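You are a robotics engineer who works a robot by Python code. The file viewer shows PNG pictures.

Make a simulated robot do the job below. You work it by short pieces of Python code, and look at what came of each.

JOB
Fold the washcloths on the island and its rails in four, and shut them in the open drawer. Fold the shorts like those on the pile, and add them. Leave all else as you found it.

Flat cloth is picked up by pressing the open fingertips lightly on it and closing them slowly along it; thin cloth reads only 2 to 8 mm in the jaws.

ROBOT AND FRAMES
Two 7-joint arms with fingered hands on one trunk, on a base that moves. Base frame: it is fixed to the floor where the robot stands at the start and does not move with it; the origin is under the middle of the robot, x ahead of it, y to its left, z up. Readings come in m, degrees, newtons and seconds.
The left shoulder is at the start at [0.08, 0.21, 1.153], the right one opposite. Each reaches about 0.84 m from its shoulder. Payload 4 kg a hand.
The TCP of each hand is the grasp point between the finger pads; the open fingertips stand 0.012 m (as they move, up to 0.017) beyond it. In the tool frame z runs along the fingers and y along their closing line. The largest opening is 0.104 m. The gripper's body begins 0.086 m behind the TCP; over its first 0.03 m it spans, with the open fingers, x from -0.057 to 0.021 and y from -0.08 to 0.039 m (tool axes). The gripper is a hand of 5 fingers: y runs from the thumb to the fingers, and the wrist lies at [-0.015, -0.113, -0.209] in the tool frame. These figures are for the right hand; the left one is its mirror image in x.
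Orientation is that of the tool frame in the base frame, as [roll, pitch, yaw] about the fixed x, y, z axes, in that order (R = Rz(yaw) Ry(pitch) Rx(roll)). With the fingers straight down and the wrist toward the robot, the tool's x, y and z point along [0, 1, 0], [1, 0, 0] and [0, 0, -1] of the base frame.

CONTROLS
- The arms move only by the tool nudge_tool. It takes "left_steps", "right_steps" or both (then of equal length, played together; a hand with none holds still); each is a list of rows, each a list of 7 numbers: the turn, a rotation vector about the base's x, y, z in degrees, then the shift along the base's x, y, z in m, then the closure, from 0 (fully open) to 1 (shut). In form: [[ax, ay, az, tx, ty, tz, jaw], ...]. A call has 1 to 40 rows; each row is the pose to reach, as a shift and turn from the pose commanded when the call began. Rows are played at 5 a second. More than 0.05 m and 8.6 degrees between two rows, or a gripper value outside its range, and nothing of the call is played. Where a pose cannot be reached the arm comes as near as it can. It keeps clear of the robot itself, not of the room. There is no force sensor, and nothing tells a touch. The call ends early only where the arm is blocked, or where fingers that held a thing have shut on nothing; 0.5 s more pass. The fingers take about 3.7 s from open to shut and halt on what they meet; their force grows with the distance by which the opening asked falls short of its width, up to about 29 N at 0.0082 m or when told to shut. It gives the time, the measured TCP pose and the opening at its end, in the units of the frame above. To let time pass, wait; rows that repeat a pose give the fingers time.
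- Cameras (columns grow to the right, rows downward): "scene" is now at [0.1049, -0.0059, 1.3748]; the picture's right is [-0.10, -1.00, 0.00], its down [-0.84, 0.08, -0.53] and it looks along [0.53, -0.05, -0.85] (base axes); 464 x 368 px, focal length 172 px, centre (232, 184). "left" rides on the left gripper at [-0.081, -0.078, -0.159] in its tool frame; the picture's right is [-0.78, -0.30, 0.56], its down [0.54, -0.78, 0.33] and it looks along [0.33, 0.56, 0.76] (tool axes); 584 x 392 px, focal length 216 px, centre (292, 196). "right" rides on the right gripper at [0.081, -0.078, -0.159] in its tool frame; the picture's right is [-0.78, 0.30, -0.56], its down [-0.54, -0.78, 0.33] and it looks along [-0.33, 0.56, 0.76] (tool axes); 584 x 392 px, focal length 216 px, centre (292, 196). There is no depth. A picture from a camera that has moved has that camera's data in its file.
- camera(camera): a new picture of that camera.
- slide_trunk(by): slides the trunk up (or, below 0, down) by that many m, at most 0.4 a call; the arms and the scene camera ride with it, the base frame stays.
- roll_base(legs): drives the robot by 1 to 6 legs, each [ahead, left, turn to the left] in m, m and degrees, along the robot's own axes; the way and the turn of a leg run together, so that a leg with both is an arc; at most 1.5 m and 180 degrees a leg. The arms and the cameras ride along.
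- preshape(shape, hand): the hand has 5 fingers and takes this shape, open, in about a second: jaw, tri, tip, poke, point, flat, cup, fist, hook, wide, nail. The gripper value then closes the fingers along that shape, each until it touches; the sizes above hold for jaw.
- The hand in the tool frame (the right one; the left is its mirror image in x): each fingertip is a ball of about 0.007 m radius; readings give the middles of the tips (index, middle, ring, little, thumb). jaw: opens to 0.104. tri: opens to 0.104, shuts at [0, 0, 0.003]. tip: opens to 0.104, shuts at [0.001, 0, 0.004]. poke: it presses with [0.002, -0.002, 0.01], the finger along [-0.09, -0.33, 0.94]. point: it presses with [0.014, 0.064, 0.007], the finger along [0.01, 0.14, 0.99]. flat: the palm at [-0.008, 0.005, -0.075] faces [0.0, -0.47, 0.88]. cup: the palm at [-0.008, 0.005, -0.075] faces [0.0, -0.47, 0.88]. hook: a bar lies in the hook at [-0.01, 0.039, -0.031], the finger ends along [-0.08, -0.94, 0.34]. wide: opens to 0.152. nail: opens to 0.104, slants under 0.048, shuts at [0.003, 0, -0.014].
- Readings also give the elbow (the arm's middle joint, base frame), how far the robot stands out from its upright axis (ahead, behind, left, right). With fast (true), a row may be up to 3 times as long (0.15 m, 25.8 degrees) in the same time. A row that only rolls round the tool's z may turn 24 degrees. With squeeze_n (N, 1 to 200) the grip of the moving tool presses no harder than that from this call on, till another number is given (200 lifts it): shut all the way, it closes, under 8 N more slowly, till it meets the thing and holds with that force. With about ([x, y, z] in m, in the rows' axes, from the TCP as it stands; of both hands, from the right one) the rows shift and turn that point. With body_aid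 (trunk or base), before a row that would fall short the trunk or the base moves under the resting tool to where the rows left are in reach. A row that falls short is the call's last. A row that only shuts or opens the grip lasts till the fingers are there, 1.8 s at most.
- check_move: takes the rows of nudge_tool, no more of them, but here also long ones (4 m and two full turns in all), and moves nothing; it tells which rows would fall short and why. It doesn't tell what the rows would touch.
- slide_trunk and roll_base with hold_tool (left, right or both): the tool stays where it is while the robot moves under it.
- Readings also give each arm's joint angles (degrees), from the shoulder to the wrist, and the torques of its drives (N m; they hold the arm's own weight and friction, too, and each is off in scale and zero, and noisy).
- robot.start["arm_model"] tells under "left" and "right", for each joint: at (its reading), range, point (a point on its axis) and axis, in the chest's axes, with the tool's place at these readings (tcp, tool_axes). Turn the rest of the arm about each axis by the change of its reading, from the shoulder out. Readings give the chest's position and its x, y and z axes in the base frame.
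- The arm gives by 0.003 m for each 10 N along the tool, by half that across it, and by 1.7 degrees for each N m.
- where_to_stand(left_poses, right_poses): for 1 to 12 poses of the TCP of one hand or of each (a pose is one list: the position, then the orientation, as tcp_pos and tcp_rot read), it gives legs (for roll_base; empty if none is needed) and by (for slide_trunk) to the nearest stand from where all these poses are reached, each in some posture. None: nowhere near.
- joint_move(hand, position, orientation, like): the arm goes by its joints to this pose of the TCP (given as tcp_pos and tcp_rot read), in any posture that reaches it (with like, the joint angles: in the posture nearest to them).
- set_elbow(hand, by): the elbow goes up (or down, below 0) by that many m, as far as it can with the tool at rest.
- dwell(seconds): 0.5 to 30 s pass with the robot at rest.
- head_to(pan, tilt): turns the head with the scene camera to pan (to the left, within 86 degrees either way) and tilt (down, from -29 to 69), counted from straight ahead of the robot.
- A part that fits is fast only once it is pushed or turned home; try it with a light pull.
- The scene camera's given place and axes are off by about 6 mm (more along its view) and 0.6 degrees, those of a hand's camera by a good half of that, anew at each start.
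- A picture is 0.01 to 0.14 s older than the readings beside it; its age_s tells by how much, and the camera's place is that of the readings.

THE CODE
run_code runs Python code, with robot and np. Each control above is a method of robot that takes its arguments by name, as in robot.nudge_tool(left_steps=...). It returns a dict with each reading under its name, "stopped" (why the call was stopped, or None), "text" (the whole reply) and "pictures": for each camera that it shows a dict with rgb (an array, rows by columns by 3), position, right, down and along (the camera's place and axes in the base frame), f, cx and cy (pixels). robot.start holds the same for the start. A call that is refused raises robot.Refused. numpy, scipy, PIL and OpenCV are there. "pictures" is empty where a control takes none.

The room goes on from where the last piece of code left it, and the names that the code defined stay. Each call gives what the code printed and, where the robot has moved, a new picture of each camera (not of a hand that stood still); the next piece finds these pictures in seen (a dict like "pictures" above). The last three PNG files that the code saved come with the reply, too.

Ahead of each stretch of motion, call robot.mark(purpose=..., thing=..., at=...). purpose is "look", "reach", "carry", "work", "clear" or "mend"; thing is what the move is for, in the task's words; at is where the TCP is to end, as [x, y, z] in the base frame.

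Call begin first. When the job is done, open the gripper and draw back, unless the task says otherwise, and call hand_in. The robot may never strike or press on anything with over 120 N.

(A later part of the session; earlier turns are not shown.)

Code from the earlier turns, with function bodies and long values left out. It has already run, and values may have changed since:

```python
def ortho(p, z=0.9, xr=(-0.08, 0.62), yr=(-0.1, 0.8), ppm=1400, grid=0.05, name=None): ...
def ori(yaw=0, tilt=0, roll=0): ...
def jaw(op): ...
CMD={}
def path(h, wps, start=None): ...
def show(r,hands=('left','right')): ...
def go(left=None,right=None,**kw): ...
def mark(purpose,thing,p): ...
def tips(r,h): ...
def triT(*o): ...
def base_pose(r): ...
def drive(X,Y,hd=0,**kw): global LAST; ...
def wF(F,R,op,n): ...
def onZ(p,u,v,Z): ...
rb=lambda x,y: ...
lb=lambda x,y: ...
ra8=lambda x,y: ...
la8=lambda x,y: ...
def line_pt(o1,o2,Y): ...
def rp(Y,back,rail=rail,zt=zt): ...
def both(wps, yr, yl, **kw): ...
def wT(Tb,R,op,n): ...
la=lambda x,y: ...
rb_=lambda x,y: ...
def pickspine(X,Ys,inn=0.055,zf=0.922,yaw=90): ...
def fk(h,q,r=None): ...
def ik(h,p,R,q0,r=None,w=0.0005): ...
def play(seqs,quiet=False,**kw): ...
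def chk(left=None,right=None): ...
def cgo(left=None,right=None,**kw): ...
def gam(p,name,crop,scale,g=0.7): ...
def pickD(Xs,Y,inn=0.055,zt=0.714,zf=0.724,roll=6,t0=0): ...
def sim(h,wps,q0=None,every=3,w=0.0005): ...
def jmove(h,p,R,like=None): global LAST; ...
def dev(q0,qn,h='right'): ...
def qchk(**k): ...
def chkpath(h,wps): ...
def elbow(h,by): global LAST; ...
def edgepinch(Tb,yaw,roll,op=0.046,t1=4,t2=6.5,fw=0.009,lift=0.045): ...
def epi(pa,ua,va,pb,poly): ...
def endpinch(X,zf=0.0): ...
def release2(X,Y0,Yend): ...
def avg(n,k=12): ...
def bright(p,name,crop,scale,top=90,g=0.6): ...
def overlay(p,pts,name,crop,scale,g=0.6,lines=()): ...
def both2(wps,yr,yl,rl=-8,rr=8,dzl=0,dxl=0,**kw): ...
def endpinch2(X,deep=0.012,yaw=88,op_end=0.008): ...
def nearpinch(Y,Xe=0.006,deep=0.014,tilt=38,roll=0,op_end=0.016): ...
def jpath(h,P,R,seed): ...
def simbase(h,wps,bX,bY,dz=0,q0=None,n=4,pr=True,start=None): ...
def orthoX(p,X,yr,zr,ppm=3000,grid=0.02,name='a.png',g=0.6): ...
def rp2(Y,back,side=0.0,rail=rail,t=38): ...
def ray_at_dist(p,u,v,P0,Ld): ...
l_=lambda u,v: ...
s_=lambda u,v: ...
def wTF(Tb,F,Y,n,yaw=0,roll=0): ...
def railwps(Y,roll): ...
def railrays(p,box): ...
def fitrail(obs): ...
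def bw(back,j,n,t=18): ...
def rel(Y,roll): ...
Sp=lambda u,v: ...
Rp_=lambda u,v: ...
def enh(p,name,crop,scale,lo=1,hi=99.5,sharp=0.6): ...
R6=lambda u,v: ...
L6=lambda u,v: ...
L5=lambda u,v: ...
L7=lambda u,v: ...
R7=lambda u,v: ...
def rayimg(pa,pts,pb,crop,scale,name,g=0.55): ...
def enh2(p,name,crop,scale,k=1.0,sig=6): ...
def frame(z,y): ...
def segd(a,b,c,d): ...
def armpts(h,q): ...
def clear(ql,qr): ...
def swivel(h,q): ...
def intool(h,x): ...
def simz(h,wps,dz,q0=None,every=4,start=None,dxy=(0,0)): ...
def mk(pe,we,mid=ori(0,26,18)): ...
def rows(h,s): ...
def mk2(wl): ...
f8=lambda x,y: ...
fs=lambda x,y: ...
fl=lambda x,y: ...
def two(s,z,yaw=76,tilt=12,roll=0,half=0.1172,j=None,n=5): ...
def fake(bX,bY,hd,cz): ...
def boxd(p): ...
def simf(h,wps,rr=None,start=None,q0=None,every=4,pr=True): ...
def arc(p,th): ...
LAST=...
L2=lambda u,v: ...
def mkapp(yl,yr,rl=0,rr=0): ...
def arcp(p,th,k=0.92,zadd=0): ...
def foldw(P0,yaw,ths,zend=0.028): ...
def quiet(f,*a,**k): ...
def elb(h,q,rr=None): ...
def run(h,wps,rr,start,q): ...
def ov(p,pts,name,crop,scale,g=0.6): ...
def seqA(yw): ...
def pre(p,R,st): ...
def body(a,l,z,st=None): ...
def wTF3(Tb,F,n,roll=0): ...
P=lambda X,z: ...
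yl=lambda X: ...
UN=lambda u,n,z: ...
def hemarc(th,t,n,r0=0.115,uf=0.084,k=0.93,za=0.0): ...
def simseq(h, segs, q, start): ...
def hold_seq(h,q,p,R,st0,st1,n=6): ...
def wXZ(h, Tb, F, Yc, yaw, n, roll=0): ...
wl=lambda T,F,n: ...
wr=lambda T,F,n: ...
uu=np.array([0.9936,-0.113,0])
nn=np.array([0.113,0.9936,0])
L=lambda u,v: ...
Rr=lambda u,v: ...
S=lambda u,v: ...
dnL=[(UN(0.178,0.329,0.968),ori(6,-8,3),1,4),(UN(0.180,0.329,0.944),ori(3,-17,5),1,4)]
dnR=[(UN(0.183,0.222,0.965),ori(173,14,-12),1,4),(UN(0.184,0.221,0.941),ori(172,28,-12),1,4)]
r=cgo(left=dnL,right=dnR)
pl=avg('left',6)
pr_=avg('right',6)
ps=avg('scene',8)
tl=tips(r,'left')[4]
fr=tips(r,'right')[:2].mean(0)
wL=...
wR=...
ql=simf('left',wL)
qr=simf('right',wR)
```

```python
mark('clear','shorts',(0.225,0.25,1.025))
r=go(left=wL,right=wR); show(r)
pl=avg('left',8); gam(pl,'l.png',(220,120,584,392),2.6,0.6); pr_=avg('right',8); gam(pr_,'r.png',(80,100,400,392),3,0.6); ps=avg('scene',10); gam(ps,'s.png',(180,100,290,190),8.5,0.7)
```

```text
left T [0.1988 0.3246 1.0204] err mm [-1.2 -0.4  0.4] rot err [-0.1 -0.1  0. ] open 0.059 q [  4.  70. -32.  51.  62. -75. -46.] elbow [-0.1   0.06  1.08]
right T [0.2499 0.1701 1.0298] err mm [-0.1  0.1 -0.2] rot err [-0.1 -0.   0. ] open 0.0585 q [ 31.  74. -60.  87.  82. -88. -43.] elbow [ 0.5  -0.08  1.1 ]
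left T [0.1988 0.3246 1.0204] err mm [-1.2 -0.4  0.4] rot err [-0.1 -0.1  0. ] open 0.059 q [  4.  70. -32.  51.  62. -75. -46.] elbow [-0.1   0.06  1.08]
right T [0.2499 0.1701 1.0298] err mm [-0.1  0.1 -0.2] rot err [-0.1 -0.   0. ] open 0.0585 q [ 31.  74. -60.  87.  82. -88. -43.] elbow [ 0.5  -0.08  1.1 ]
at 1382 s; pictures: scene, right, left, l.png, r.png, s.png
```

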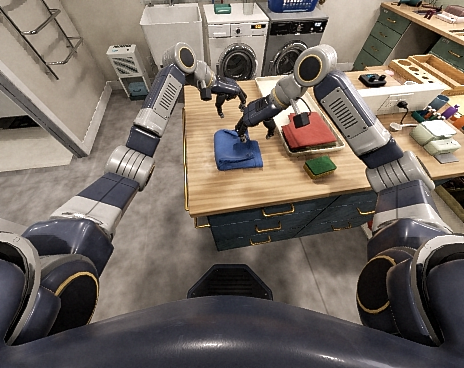

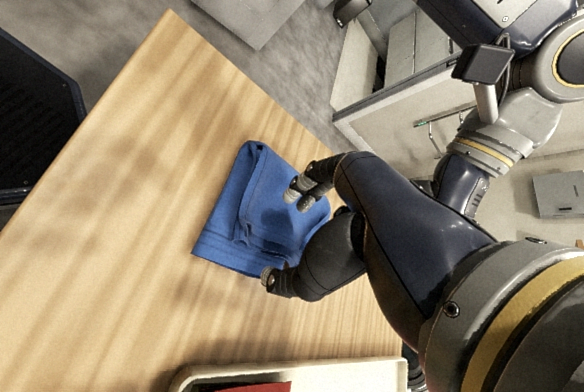

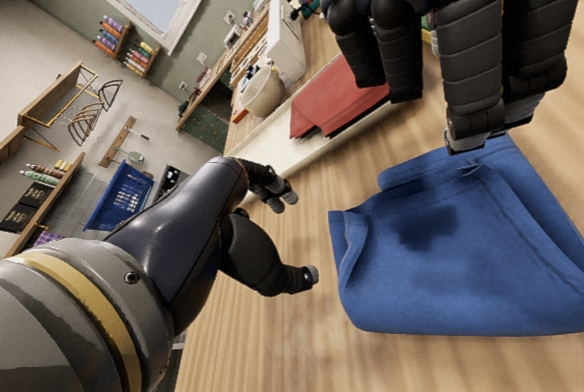

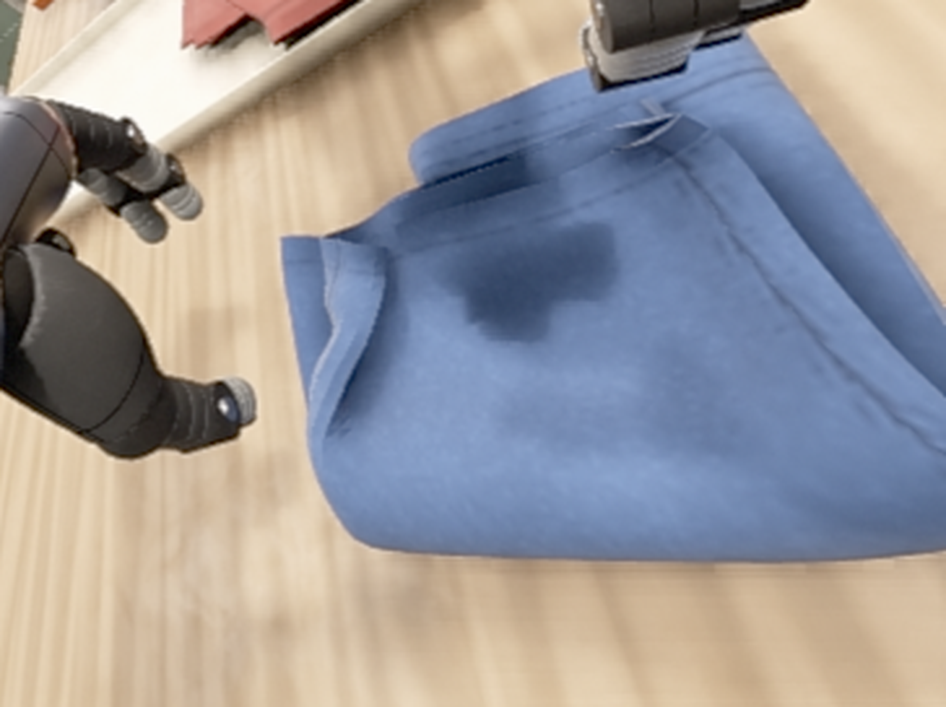

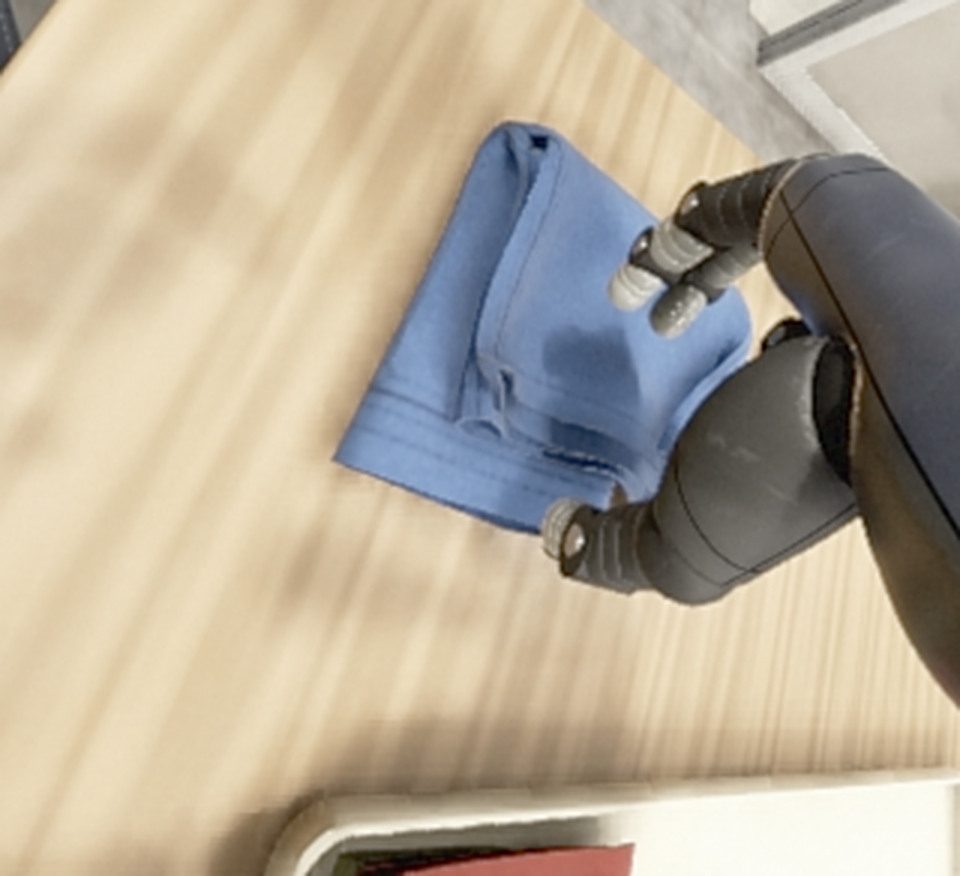

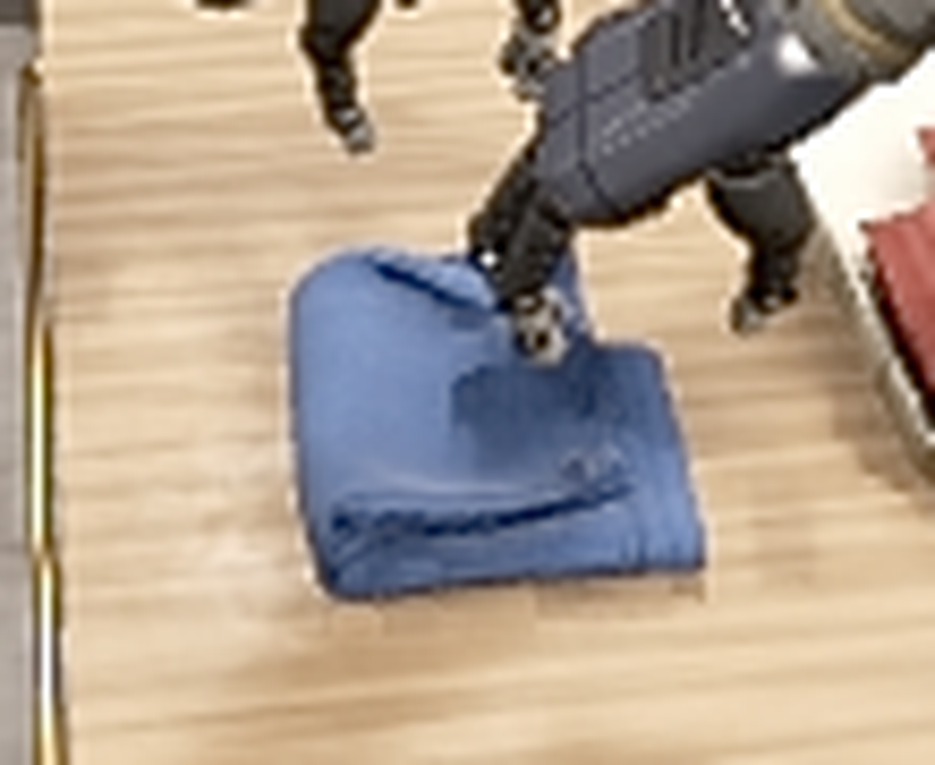

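```python
L=lambda u,v:(pl,220+u/2.6,120+v/2.6); Rr=lambda u,v:(pr_,80+u/3,100+v/3); S=lambda u,v:(ps,180+u/8.5,100+v/8.5)
def un(x): return np.round([x@uu,x@nn,x[2]],3)
for nm,a,b in [('band fold',Rr(333,462),S(705,568)),('band fold L',Rr(333,462),L(745,35)),('inner hem (lower leg)',Rr(457,422),S(632,490)),('inner hem (upper)',Rr(503,370),L(682,113)),('cross fold inner',Rr(510,122),S(325,580)),('curl',L(388,275),S(490,305)),('curl root',L(325,440),S(375,262)),('band outer',L(410,152),S(655,350))]:
    x,e=triT(a,b); print(nm,x,e,un(x))
for o in [L(370,545),L(500,557),L(700,560),L(900,555)]:
    x=onZ(*o,0.92); print('fold',x.round(3),un(x))
for o in [L(282,238),L(322,238),L(310,440)]: 
    x=onZ(*o,0.925); print('outer',x.round(3),un(x))
ortho(pl,z=0.925,xr=(0.03,0.35),yr=(0.08,0.42),ppm=2400,name='ol.png'); ortho(ps,z=0.925,xr=(0.0,0.66),yr=(0.05,0.47),ppm=1400,name='o.png')
```

```text
band fold [0.28  0.136 0.914] [0.004, 0.004] [0.263 0.167 0.914]
band fold L [0.285 0.14  0.901] [0.0034, 0.0034] [0.267 0.171 0.901]
inner hem (lower leg) [0.254 0.172 0.927] [0.0037, 0.0037] [0.233 0.2   0.927]
inner hem (upper) [0.236 0.175 0.946] [0.0041, 0.0041] [0.215 0.201 0.946]
cross fold inner [0.116 0.151 0.922] [0.0028, 0.0028] [0.098 0.163 0.922]
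curl [0.212 0.279 0.951] [0.0056, 0.0056] [0.179 0.301 0.951]
curl root [0.164 0.328 0.938] [0.0026, 0.0026] [0.126 0.344 0.938]
band outer [0.287 0.266 0.921] [0.0024, 0.0024] [0.255 0.297 0.921]
fold [0.131 0.326 0.92 ] [0.093 0.339 0.92 ]
fold [0.125 0.28  0.92 ] [0.092 0.293 0.92 ]
fold [0.122 0.228 0.92 ] [0.095 0.24  0.92 ]
fold [0.121 0.19  0.92 ] [0.099 0.202 0.92 ]
outer [0.272 0.342 0.925] [0.231 0.371 0.925]
outer [0.262 0.32  0.925] [0.224 0.347 0.925]
outer [0.17  0.343 0.925] [0.13  0.36  0.925]
at 1382 s; pictures: ol.png, o.png
```

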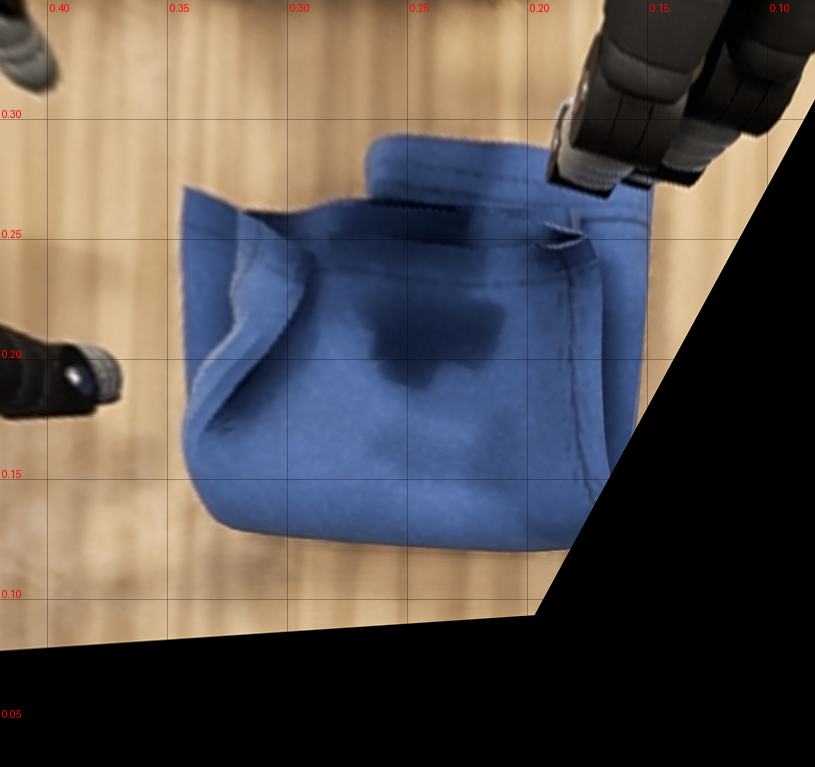

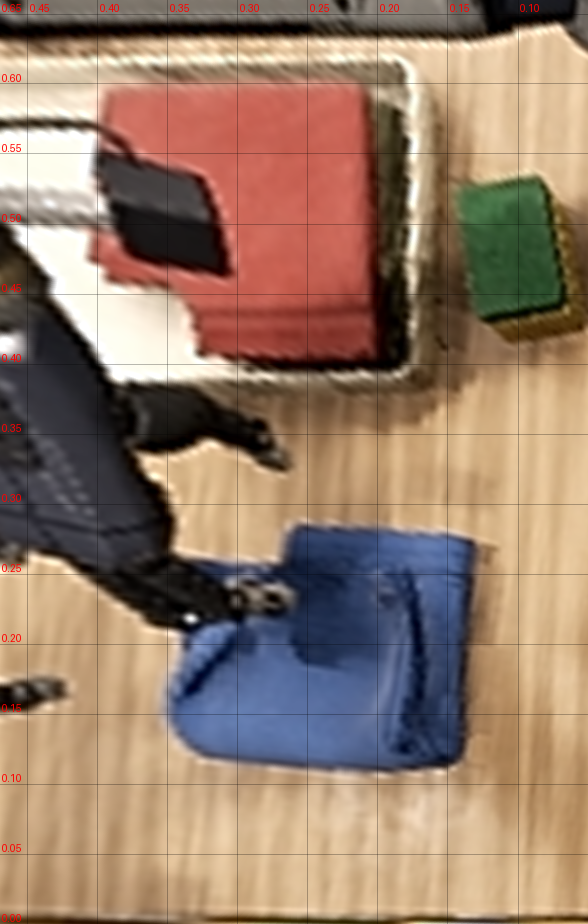

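```python
Rs=ori(14,14,8)
wL=[wT((0.215,0.268,0.985),Rs,0.06,6),wT((0.222,0.258,0.938),Rs,0.06,5),wT((0.227,0.292,0.936),Rs,0.06,4),wT((0.231,0.328,0.930),Rs,0.06,4),wT((0.233,0.346,0.923),Rs,0.06,3)]
wR=[((0.28,0.09,1.05),ori(165,-8,-12),jaw(0.06),6)]
ql=simf('left',wL[:2]); qr=simf('right',wR); print(clear(ql,qr).min()); simf('left',wL)
mark('mend','shorts',wL[-1][0]); r=cgo(left=wL,right=wR); show(r)
pl=avg('left',8); gam(pl,'l.png',(220,120,584,392),2.6,0.6); ps=avg('scene',10); gam(ps,'s.png',(180,100,290,190),8.5,0.7)
```

```text
3 [0.23 0.29 1.01] [  3.  63. -34.  61.  57. -71. -38.] 0.0 elb(chest) [ 0.34  0.23 -0.15] clr 0.171
7 [0.25 0.27 0.98] [  2.  57. -36.  66.  53. -66. -35.] 0.0 elb(chest) [ 0.32  0.23 -0.18] clr 0.148
10 [0.26 0.27 0.95] [  2.  54. -36.  66.  53. -63. -36.] 0.0 elb(chest) [ 0.31  0.23 -0.19] clr 0.139
left min arm-to-island 0.139 row 10 ikerr 0.0
3 [0.27 0.11 1.04] [ 39.  73. -58. 100.  84. -92. -36.] 0.0 elb(chest) [ 0.29 -0.4  -0.1 ] clr 0.226
5 [0.28 0.09 1.05] [ 42.  73. -57. 104.  85. -94. -33.] 0.0 elb(chest) [ 0.28 -0.41 -0.1 ] clr 0.231
right min arm-to-island 0.217 row 0 ikerr 0.0
0.12
3 [0.23 0.29 1.01] [  3.  63. -34.  61.  57. -71. -38.] 0.0 elb(chest) [ 0.34  0.23 -0.15] clr 0.171
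7 [0.25 0.27 0.98] [  2.  57. -36.  66.  54. -66. -35.] 0.0 elb(chest) [ 0.32  0.23 -0.18] clr 0.148
11 [0.26 0.27 0.95] [  2.  54. -36.  64.  53. -63. -37.] 0.0 elb(chest) [ 0.31  0.23 -0.19] clr 0.14
15 [0.26 0.31 0.95] [ -1.  60. -34.  51.  57. -60. -44.] 0.0 elb(chest) [ 0.33  0.22 -0.16] clr 0.151
19 [0.27 0.34 0.94] [ -5.  66. -32.  36.  62. -56. -53.] 0.0 elb(chest) [ 0.34  0.2  -0.14] clr 0.167
21 [0.27 0.35 0.93] [ -6.  68. -31.  31.  63. -55. -57.] 0.0 elb(chest) [ 0.35  0.19 -0.13] clr 0.174
left min arm-to-island 0.139 row 10 ikerr 0.0
left T [0.2673 0.3537 0.9348] err mm [ 0.  -0.4 -0. ] rot err [-0.1  0.1 -0.2] open 0.059 q [ -6.  68. -30.  32.  62. -56. -57.] elbow [-0.05  0.05  1.07]
right T [0.2802 0.0902 1.0499] err mm [ 0.2  0.2 -0.1] rot err [-0.1 -0.2 -0.1] open 0.0585 q [ 42.  73. -58. 105.  85. -94. -33.] elbow [ 0.54 -0.12  1.1 ]
left T [0.2673 0.3537 0.9348] err mm [ 0.  -0.4 -0. ] rot err [-0.1  0.1 -0.2] open 0.059 q [ -6.  68. -30.  32.  62. -56. -57.] elbow [-0.05  0.05  1.07]
right T [0.2802 0.0902 1.0499] err mm [ 0.2  0.2 -0.1] rot err [-0.1 -0.2 -0.1] open 0.0585 q [ 42.  73. -58. 105.  85. -94. -33.] elbow [ 0.54 -0.12  1.1 ]
at 1387 s; pictures: scene, right, left, l.png, s.png
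```

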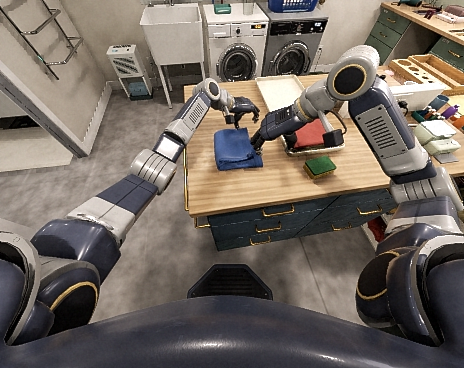

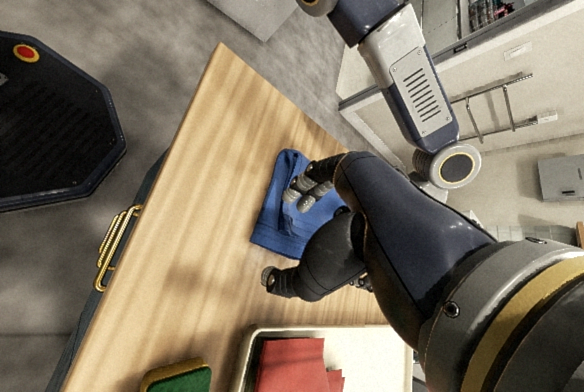

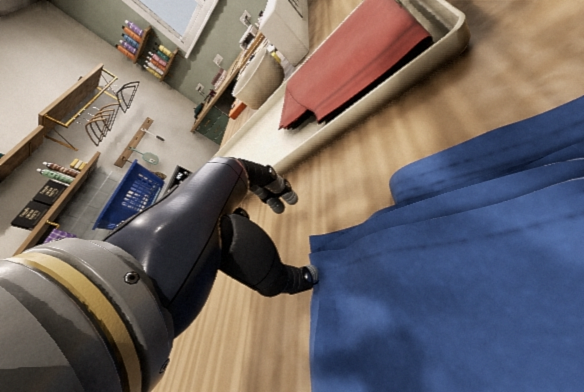

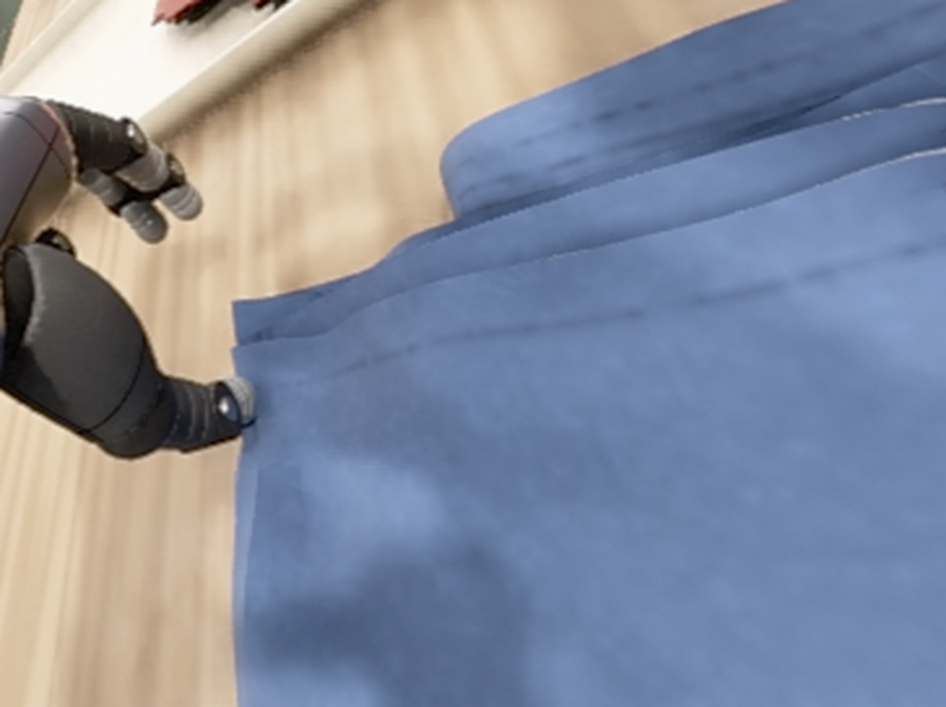

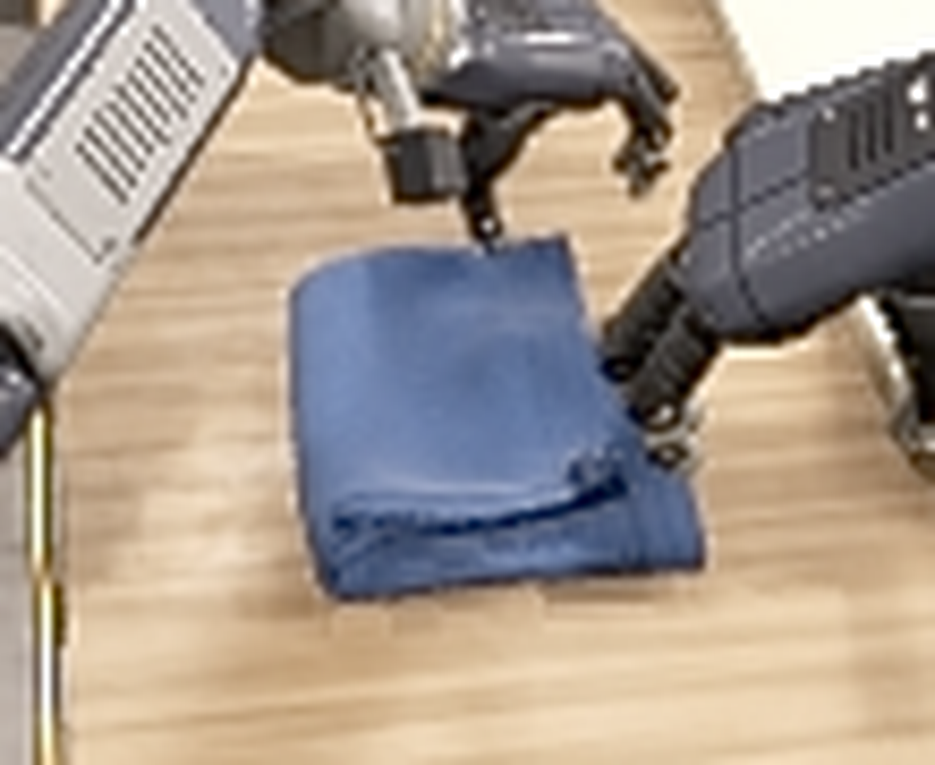

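```python
Rq=ori(6,0,0)
wL=[wT((0.225,0.345,0.965),ori(12,12,6),0.064,3),wF((0.2,0.262,0.985),Rq,0.085,7),wF((0.183,0.24,0.95),Rq,0.085,4),wF((0.183,0.24,0.916),Rq,0.085,6)]
s=path('left',wL); print([ (p_+R1.apply([0,-(1-j)*0.052-0.007,0.003])).round(3).tolist() for p_,R1,j in s][::2])
ql=simf('left',wL); print(clear(ql,np.array(LAST['right_joint angles'])).min())
mark('reach','shorts',wL[-1][0]); r=cgo(left=wL); show(r,('left',)); print(tips(r,'left').round(4)[[0,1,4]])
pl=avg('left',8); gam(pl,'l.png',(220,60,584,392),2.6,0.6); ps=avg('scene',10); gam(ps,'s.png',(180,100,290,190),8.5,0.7)
```

```text
[[0.231, 0.346, 0.933], [0.225, 0.345, 0.965], [0.199, 0.328, 0.973], [0.154, 0.295, 0.98], [0.114, 0.262, 0.984], [0.095, 0.244, 0.982], [0.086, 0.232, 0.96], [0.085, 0.23, 0.944], [0.085, 0.23, 0.929], [0.085, 0.23, 0.919]]
3 [0.25 0.35 0.98] [ -6.  75. -30.  28.  63. -65. -56.] 0.0 elb(chest) [ 0.36  0.19 -0.09] clr 0.205
7 [0.18 0.28 0.99] [  6.  66. -33.  55.  62. -84. -46.] 0.0 elb(chest) [ 0.34  0.25 -0.14] clr 0.189
11 [0.14 0.24 0.97] [ 12.  60. -35.  67.  61. -91. -43.] 0.0 elb(chest) [ 0.32  0.27 -0.16] clr 0.185
15 [0.13 0.23 0.94] [ 13.  55. -36.  69.  60. -89. -45.] 0.0 elb(chest) [ 0.3   0.28 -0.18] clr 0.174
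19 [0.13 0.23 0.92] [ 14.  53. -37.  68.  59. -87. -47.] 0.0 elb(chest) [ 0.3   0.27 -0.19] clr 0.166
left min arm-to-island 0.166 row 19 ikerr 0.0
0.23
left T [0.1334 0.2343 0.9207] err mm [-0.4 -0.5  0.7] rot err [ 0.  -0.2  0.3] open 0.086 q [ 15.  53. -39.  69.  60. -86. -46.] elbow [-0.14  0.01  1.  ]
left T [0.1334 0.2343 0.9207] err mm [-0.4 -0.5  0.7] rot err [ 0.  -0.2  0.3] open 0.086 q [ 15.  53. -39.  69.  60. -86. -46.] elbow [-0.14  0.01  1.  ]
[[0.1838 0.2319 0.9172]
 [0.1807 0.2487 0.9165]
 [0.0829 0.2288 0.9174]]
at 1391 s; pictures: scene, left, l.png, s.png
```

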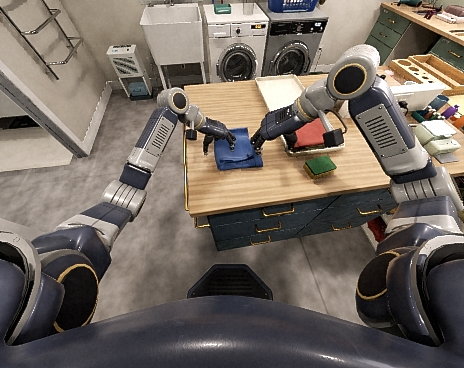

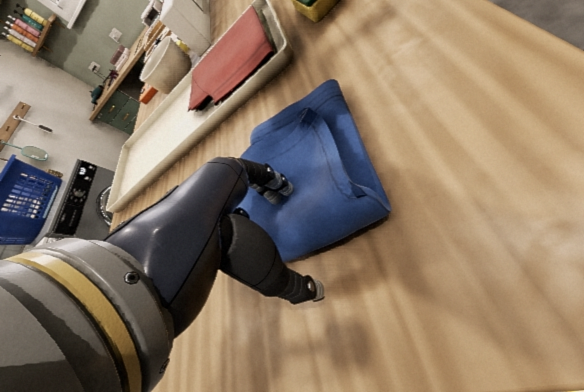

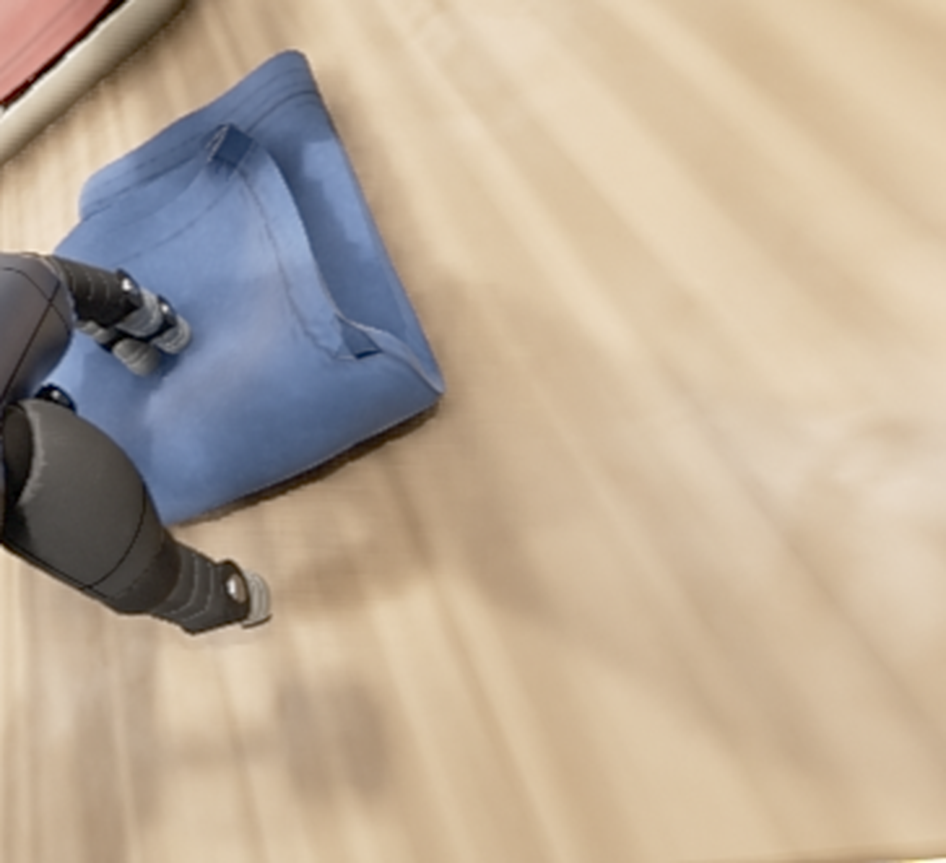

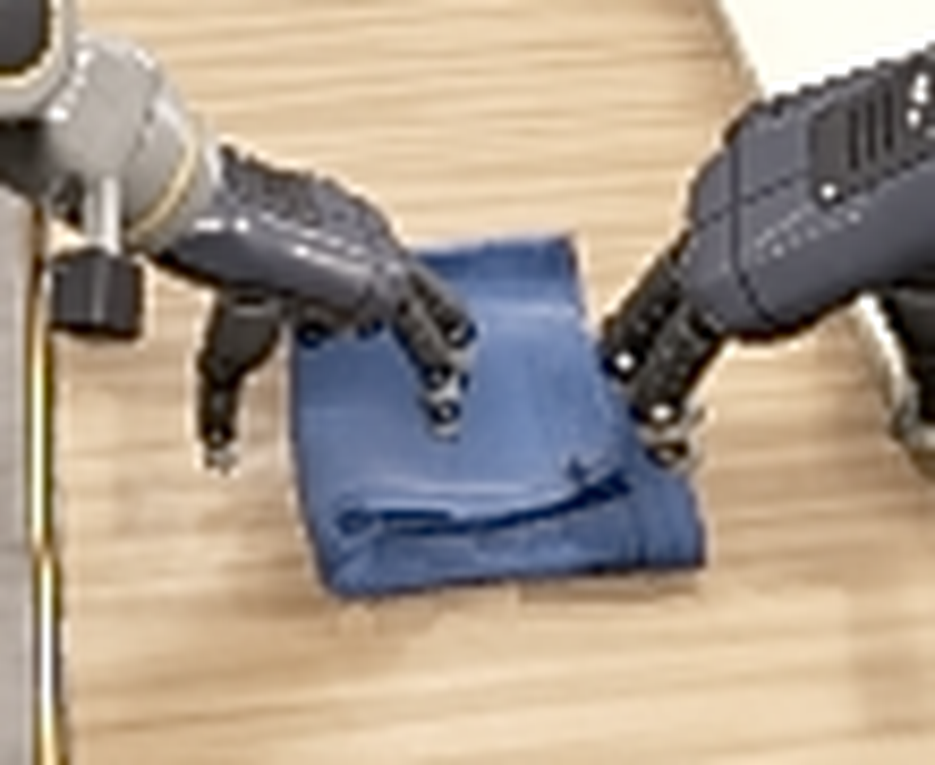

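```python
mark('work','shorts',(-0.018,0.234,0.918))
p,R,j=CMD['left']
r=cgo(left=[(p+[-0.001,0,-0.0022],R,j,2),(p+[-0.018,0,-0.0022],R,j,5)]); show(r,('left',)); print(tips(r,'left').round(4)[[0,1,4]])
pl=avg('left',8); gam(pl,'l.png',(220,60,584,392),2.6,0.6); ps=avg('scene',10); gam(ps,'s.png',(180,100,290,190),8.5,0.7)
```

```text
left T [0.1161 0.2345 0.9195] err mm [ 0.4 -0.4  1.7] rot err [ 0.2 -0.6  0.2] open 0.0865 q [ 17.  52. -38.  70.  61. -87. -47.] elbow [-0.15  0.01  1.  ]
left T [0.1161 0.2345 0.9195] err mm [ 0.4 -0.4  1.7] rot err [ 0.2 -0.6  0.2] open 0.0865 q [ 17.  52. -38.  70.  61. -87. -47.] elbow [-0.15  0.01  1.  ]
[[0.1652 0.2306 0.9167]
 [0.1671 0.2486 0.9159]
 [0.0657 0.229  0.9159]]
at 1393 s; pictures: scene, left, l.png, s.png
```

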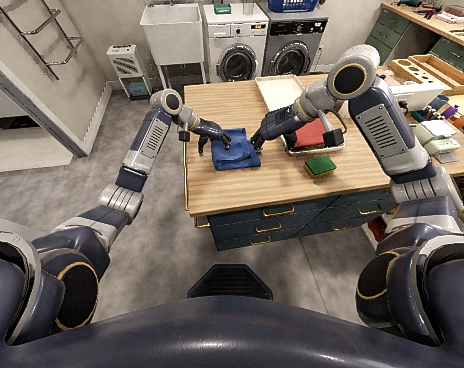

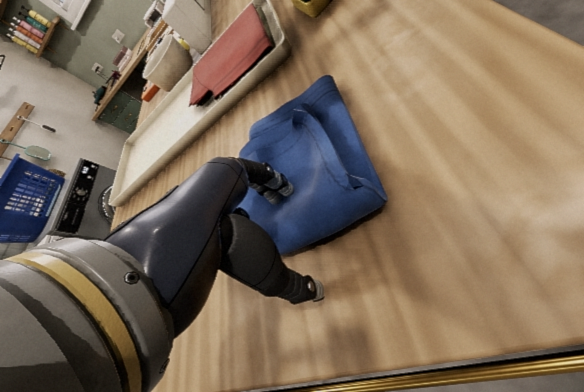

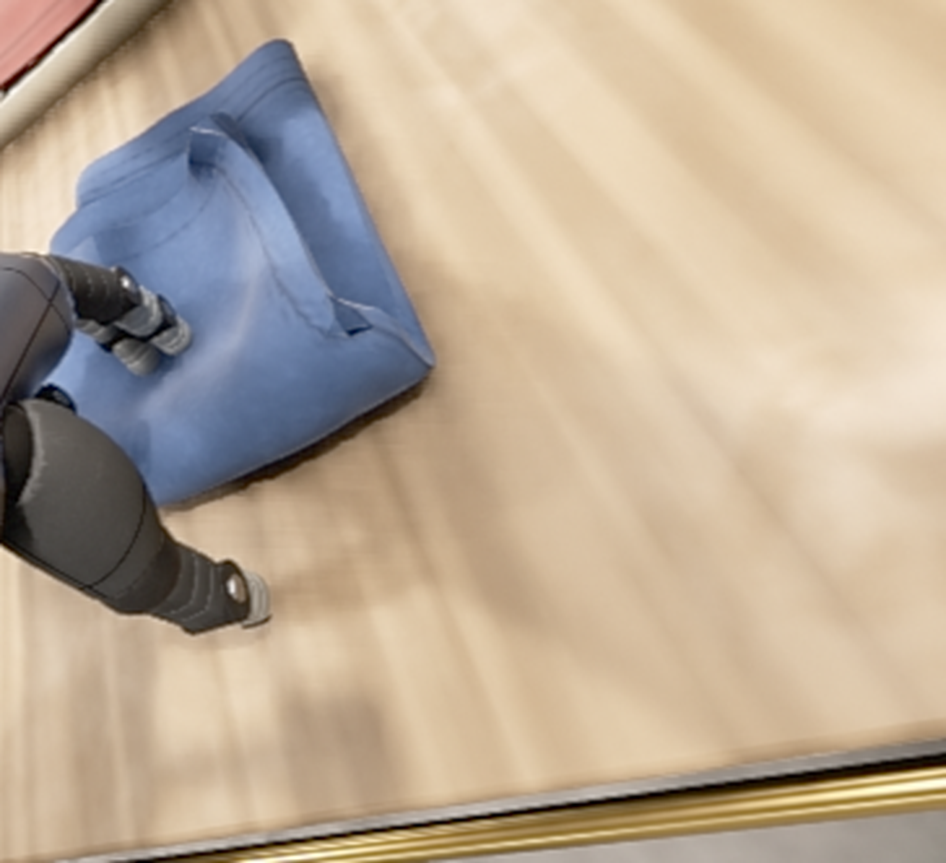

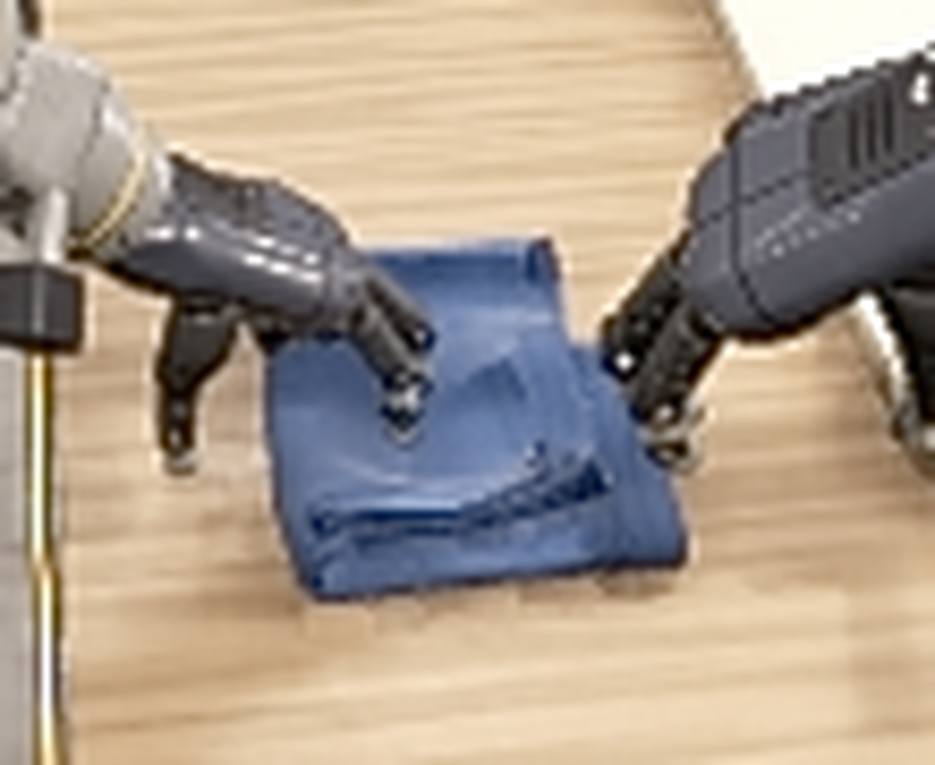

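```python
p,R,j=CMD['left']; r=cgo(left=[(p+[0,0,-0.0008],R,j,1)]); show(r,('left',)); zc=CMD['left'][0][2]; jl=CMD['left'][2]
bp=base_pose(LAST); drive(bp[0]-0.04,bp[1],bp[2]); show(LAST,('left',)); print(tips(LAST,'left').round(4)[[0,1,4]])
pl=avg('left',8); gam(pl,'l.png',(220,60,584,392),2.6,0.6); ps=avg('scene',10); gam(ps,'s.png',(180,100,290,190),8.5,0.7)
```

```text
left T [0.1156 0.2346 0.9193] err mm [-0.2 -0.2  2.3] rot err [ 0.1 -0.6  0.2] open 0.0848 q [ 17.  52. -38.  70.  61. -87. -47.] elbow [-0.15  0.01  1.  ]
left T [0.1156 0.2346 0.9193] err mm [-0.2 -0.2  2.3] rot err [ 0.1 -0.6  0.2] open 0.0848 q [ 17.  52. -38.  70.  61. -87. -47.] elbow [-0.15  0.01  1.  ]
base [ 0.043 -0.33  80.5  ] None
left T [0.0759 0.234  0.9191] err mm [0. 0. 0.] rot err [0. 0. 0.] open 0.0865 q [ 17.  52. -38.  70.  61. -87. -47.] elbow [-0.19  0.01  1.  ]
[[0.1272 0.2319 0.9146]
 [0.1241 0.2479 0.9156]
 [0.0255 0.2285 0.9155]]
at 1395 s; pictures: scene, right, left, l.png, s.png
```

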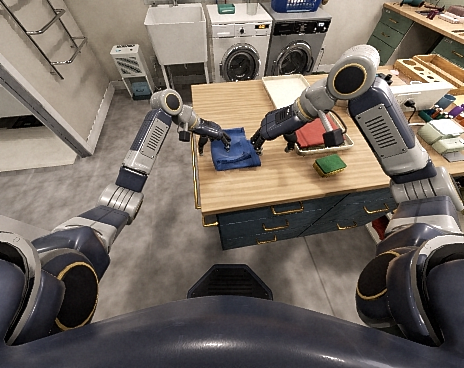

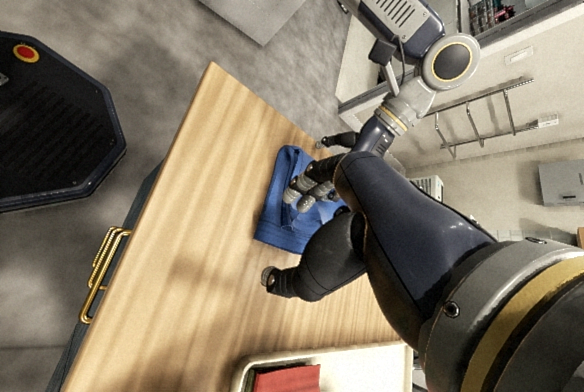

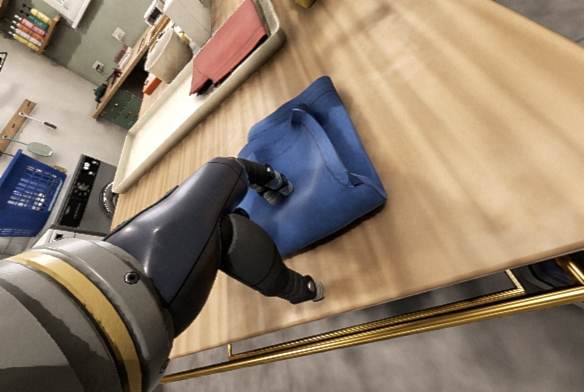

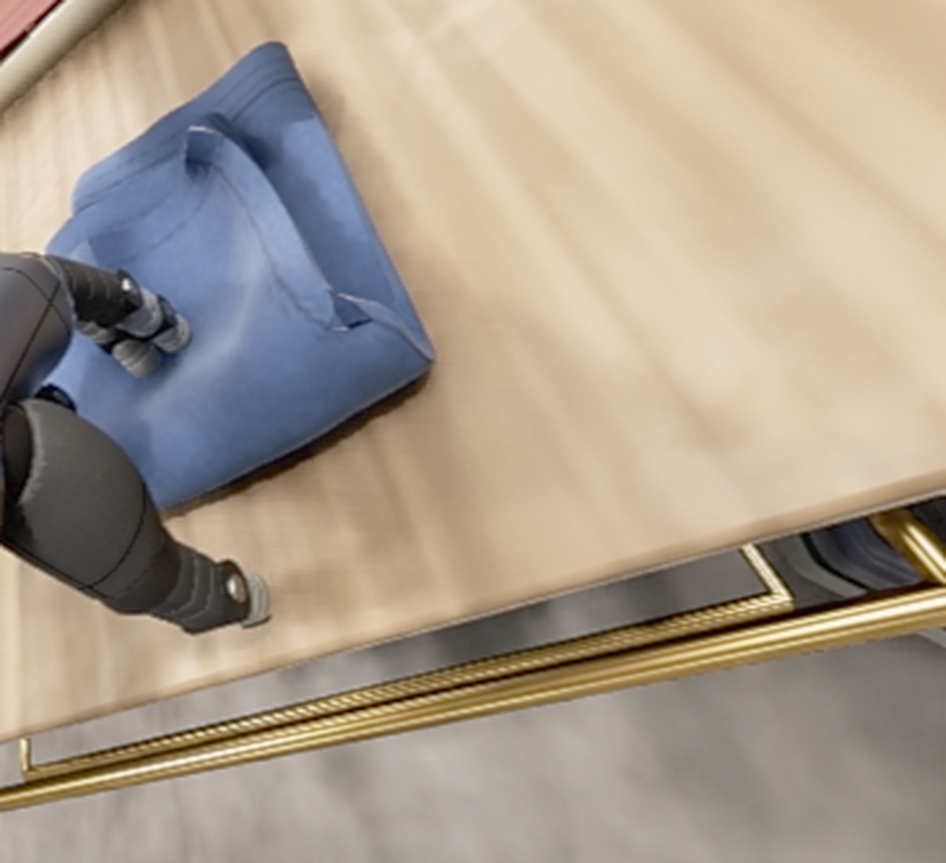

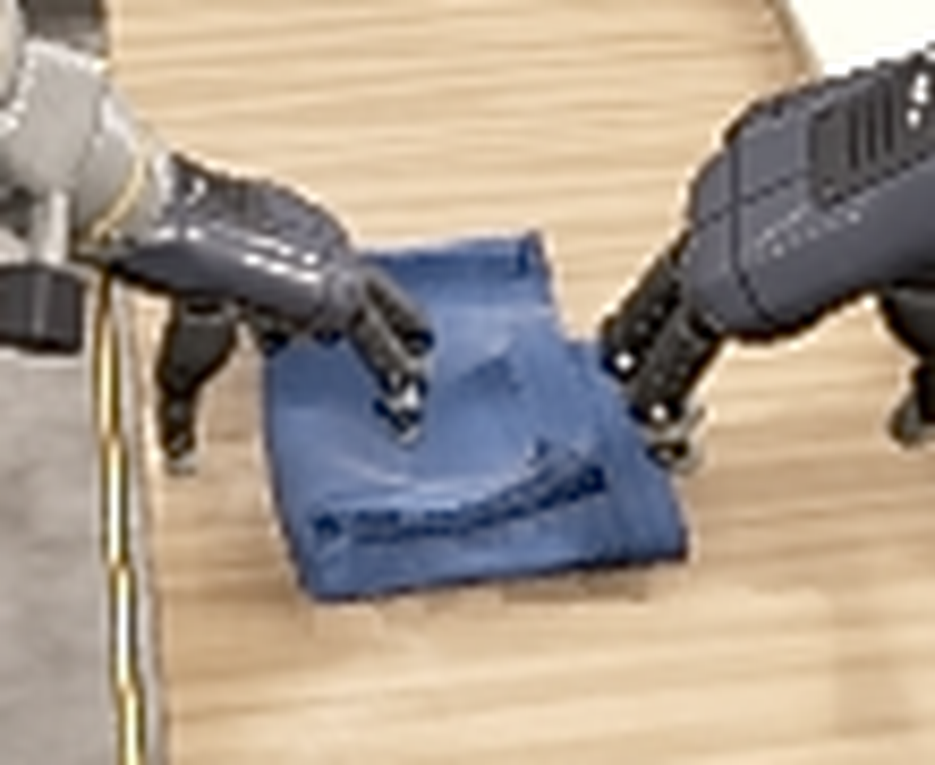

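```python
L=lambda u,v:(pl,220+u/2.6,60+v/2.6)
ap=[onZ(*o,0.915) for o in [L(165,510),L(300,450),L(435,358)]]; print(np.round(ap,3)); print([onZ(*o,0.9).round(3) for o in [L(100,718),L(500,607),L(900,503)]])
dx=-0.028-ap[1][0]; print(dx)
bp=base_pose(LAST); drive(bp[0]+dx,bp[1],bp[2]); show(LAST,('left',)); print(tips(LAST,'left').round(4)[[0,1,4]])
pl=avg('left',8); gam(pl,'l.png',(220,60,584,392),2.6,0.6); ps=avg('scene',10); ortho(ps,z=0.925,xr=(-0.1,0.3),yr=(0.05,0.45),ppm=2200,name='o.png')
```

```text
[[0.065 0.251 0.915]
 [0.065 0.198 0.915]
 [0.074 0.151 0.915]]
[array([0.01 , 0.304, 0.9  ]), array([0.011, 0.166, 0.9  ]), array([0.011, 0.087, 0.9  ])]
-0.09314820057148382
base [-0.051 -0.331 80.3  ] None
left T [-0.0162  0.2342  0.9196] err mm [0. 0. 0.] rot err [0. 0. 0.] open 0.086 q [ 17.  52. -38.  71.  61. -87. -47.] elbow [-0.29  0.01  1.  ]
[[ 0.0332  0.2306  0.9156]
 [ 0.0321  0.248   0.9162]
 [-0.0666  0.2288  0.9159]]
at 1397 s; pictures: scene, right, left, l.png, o.png
```

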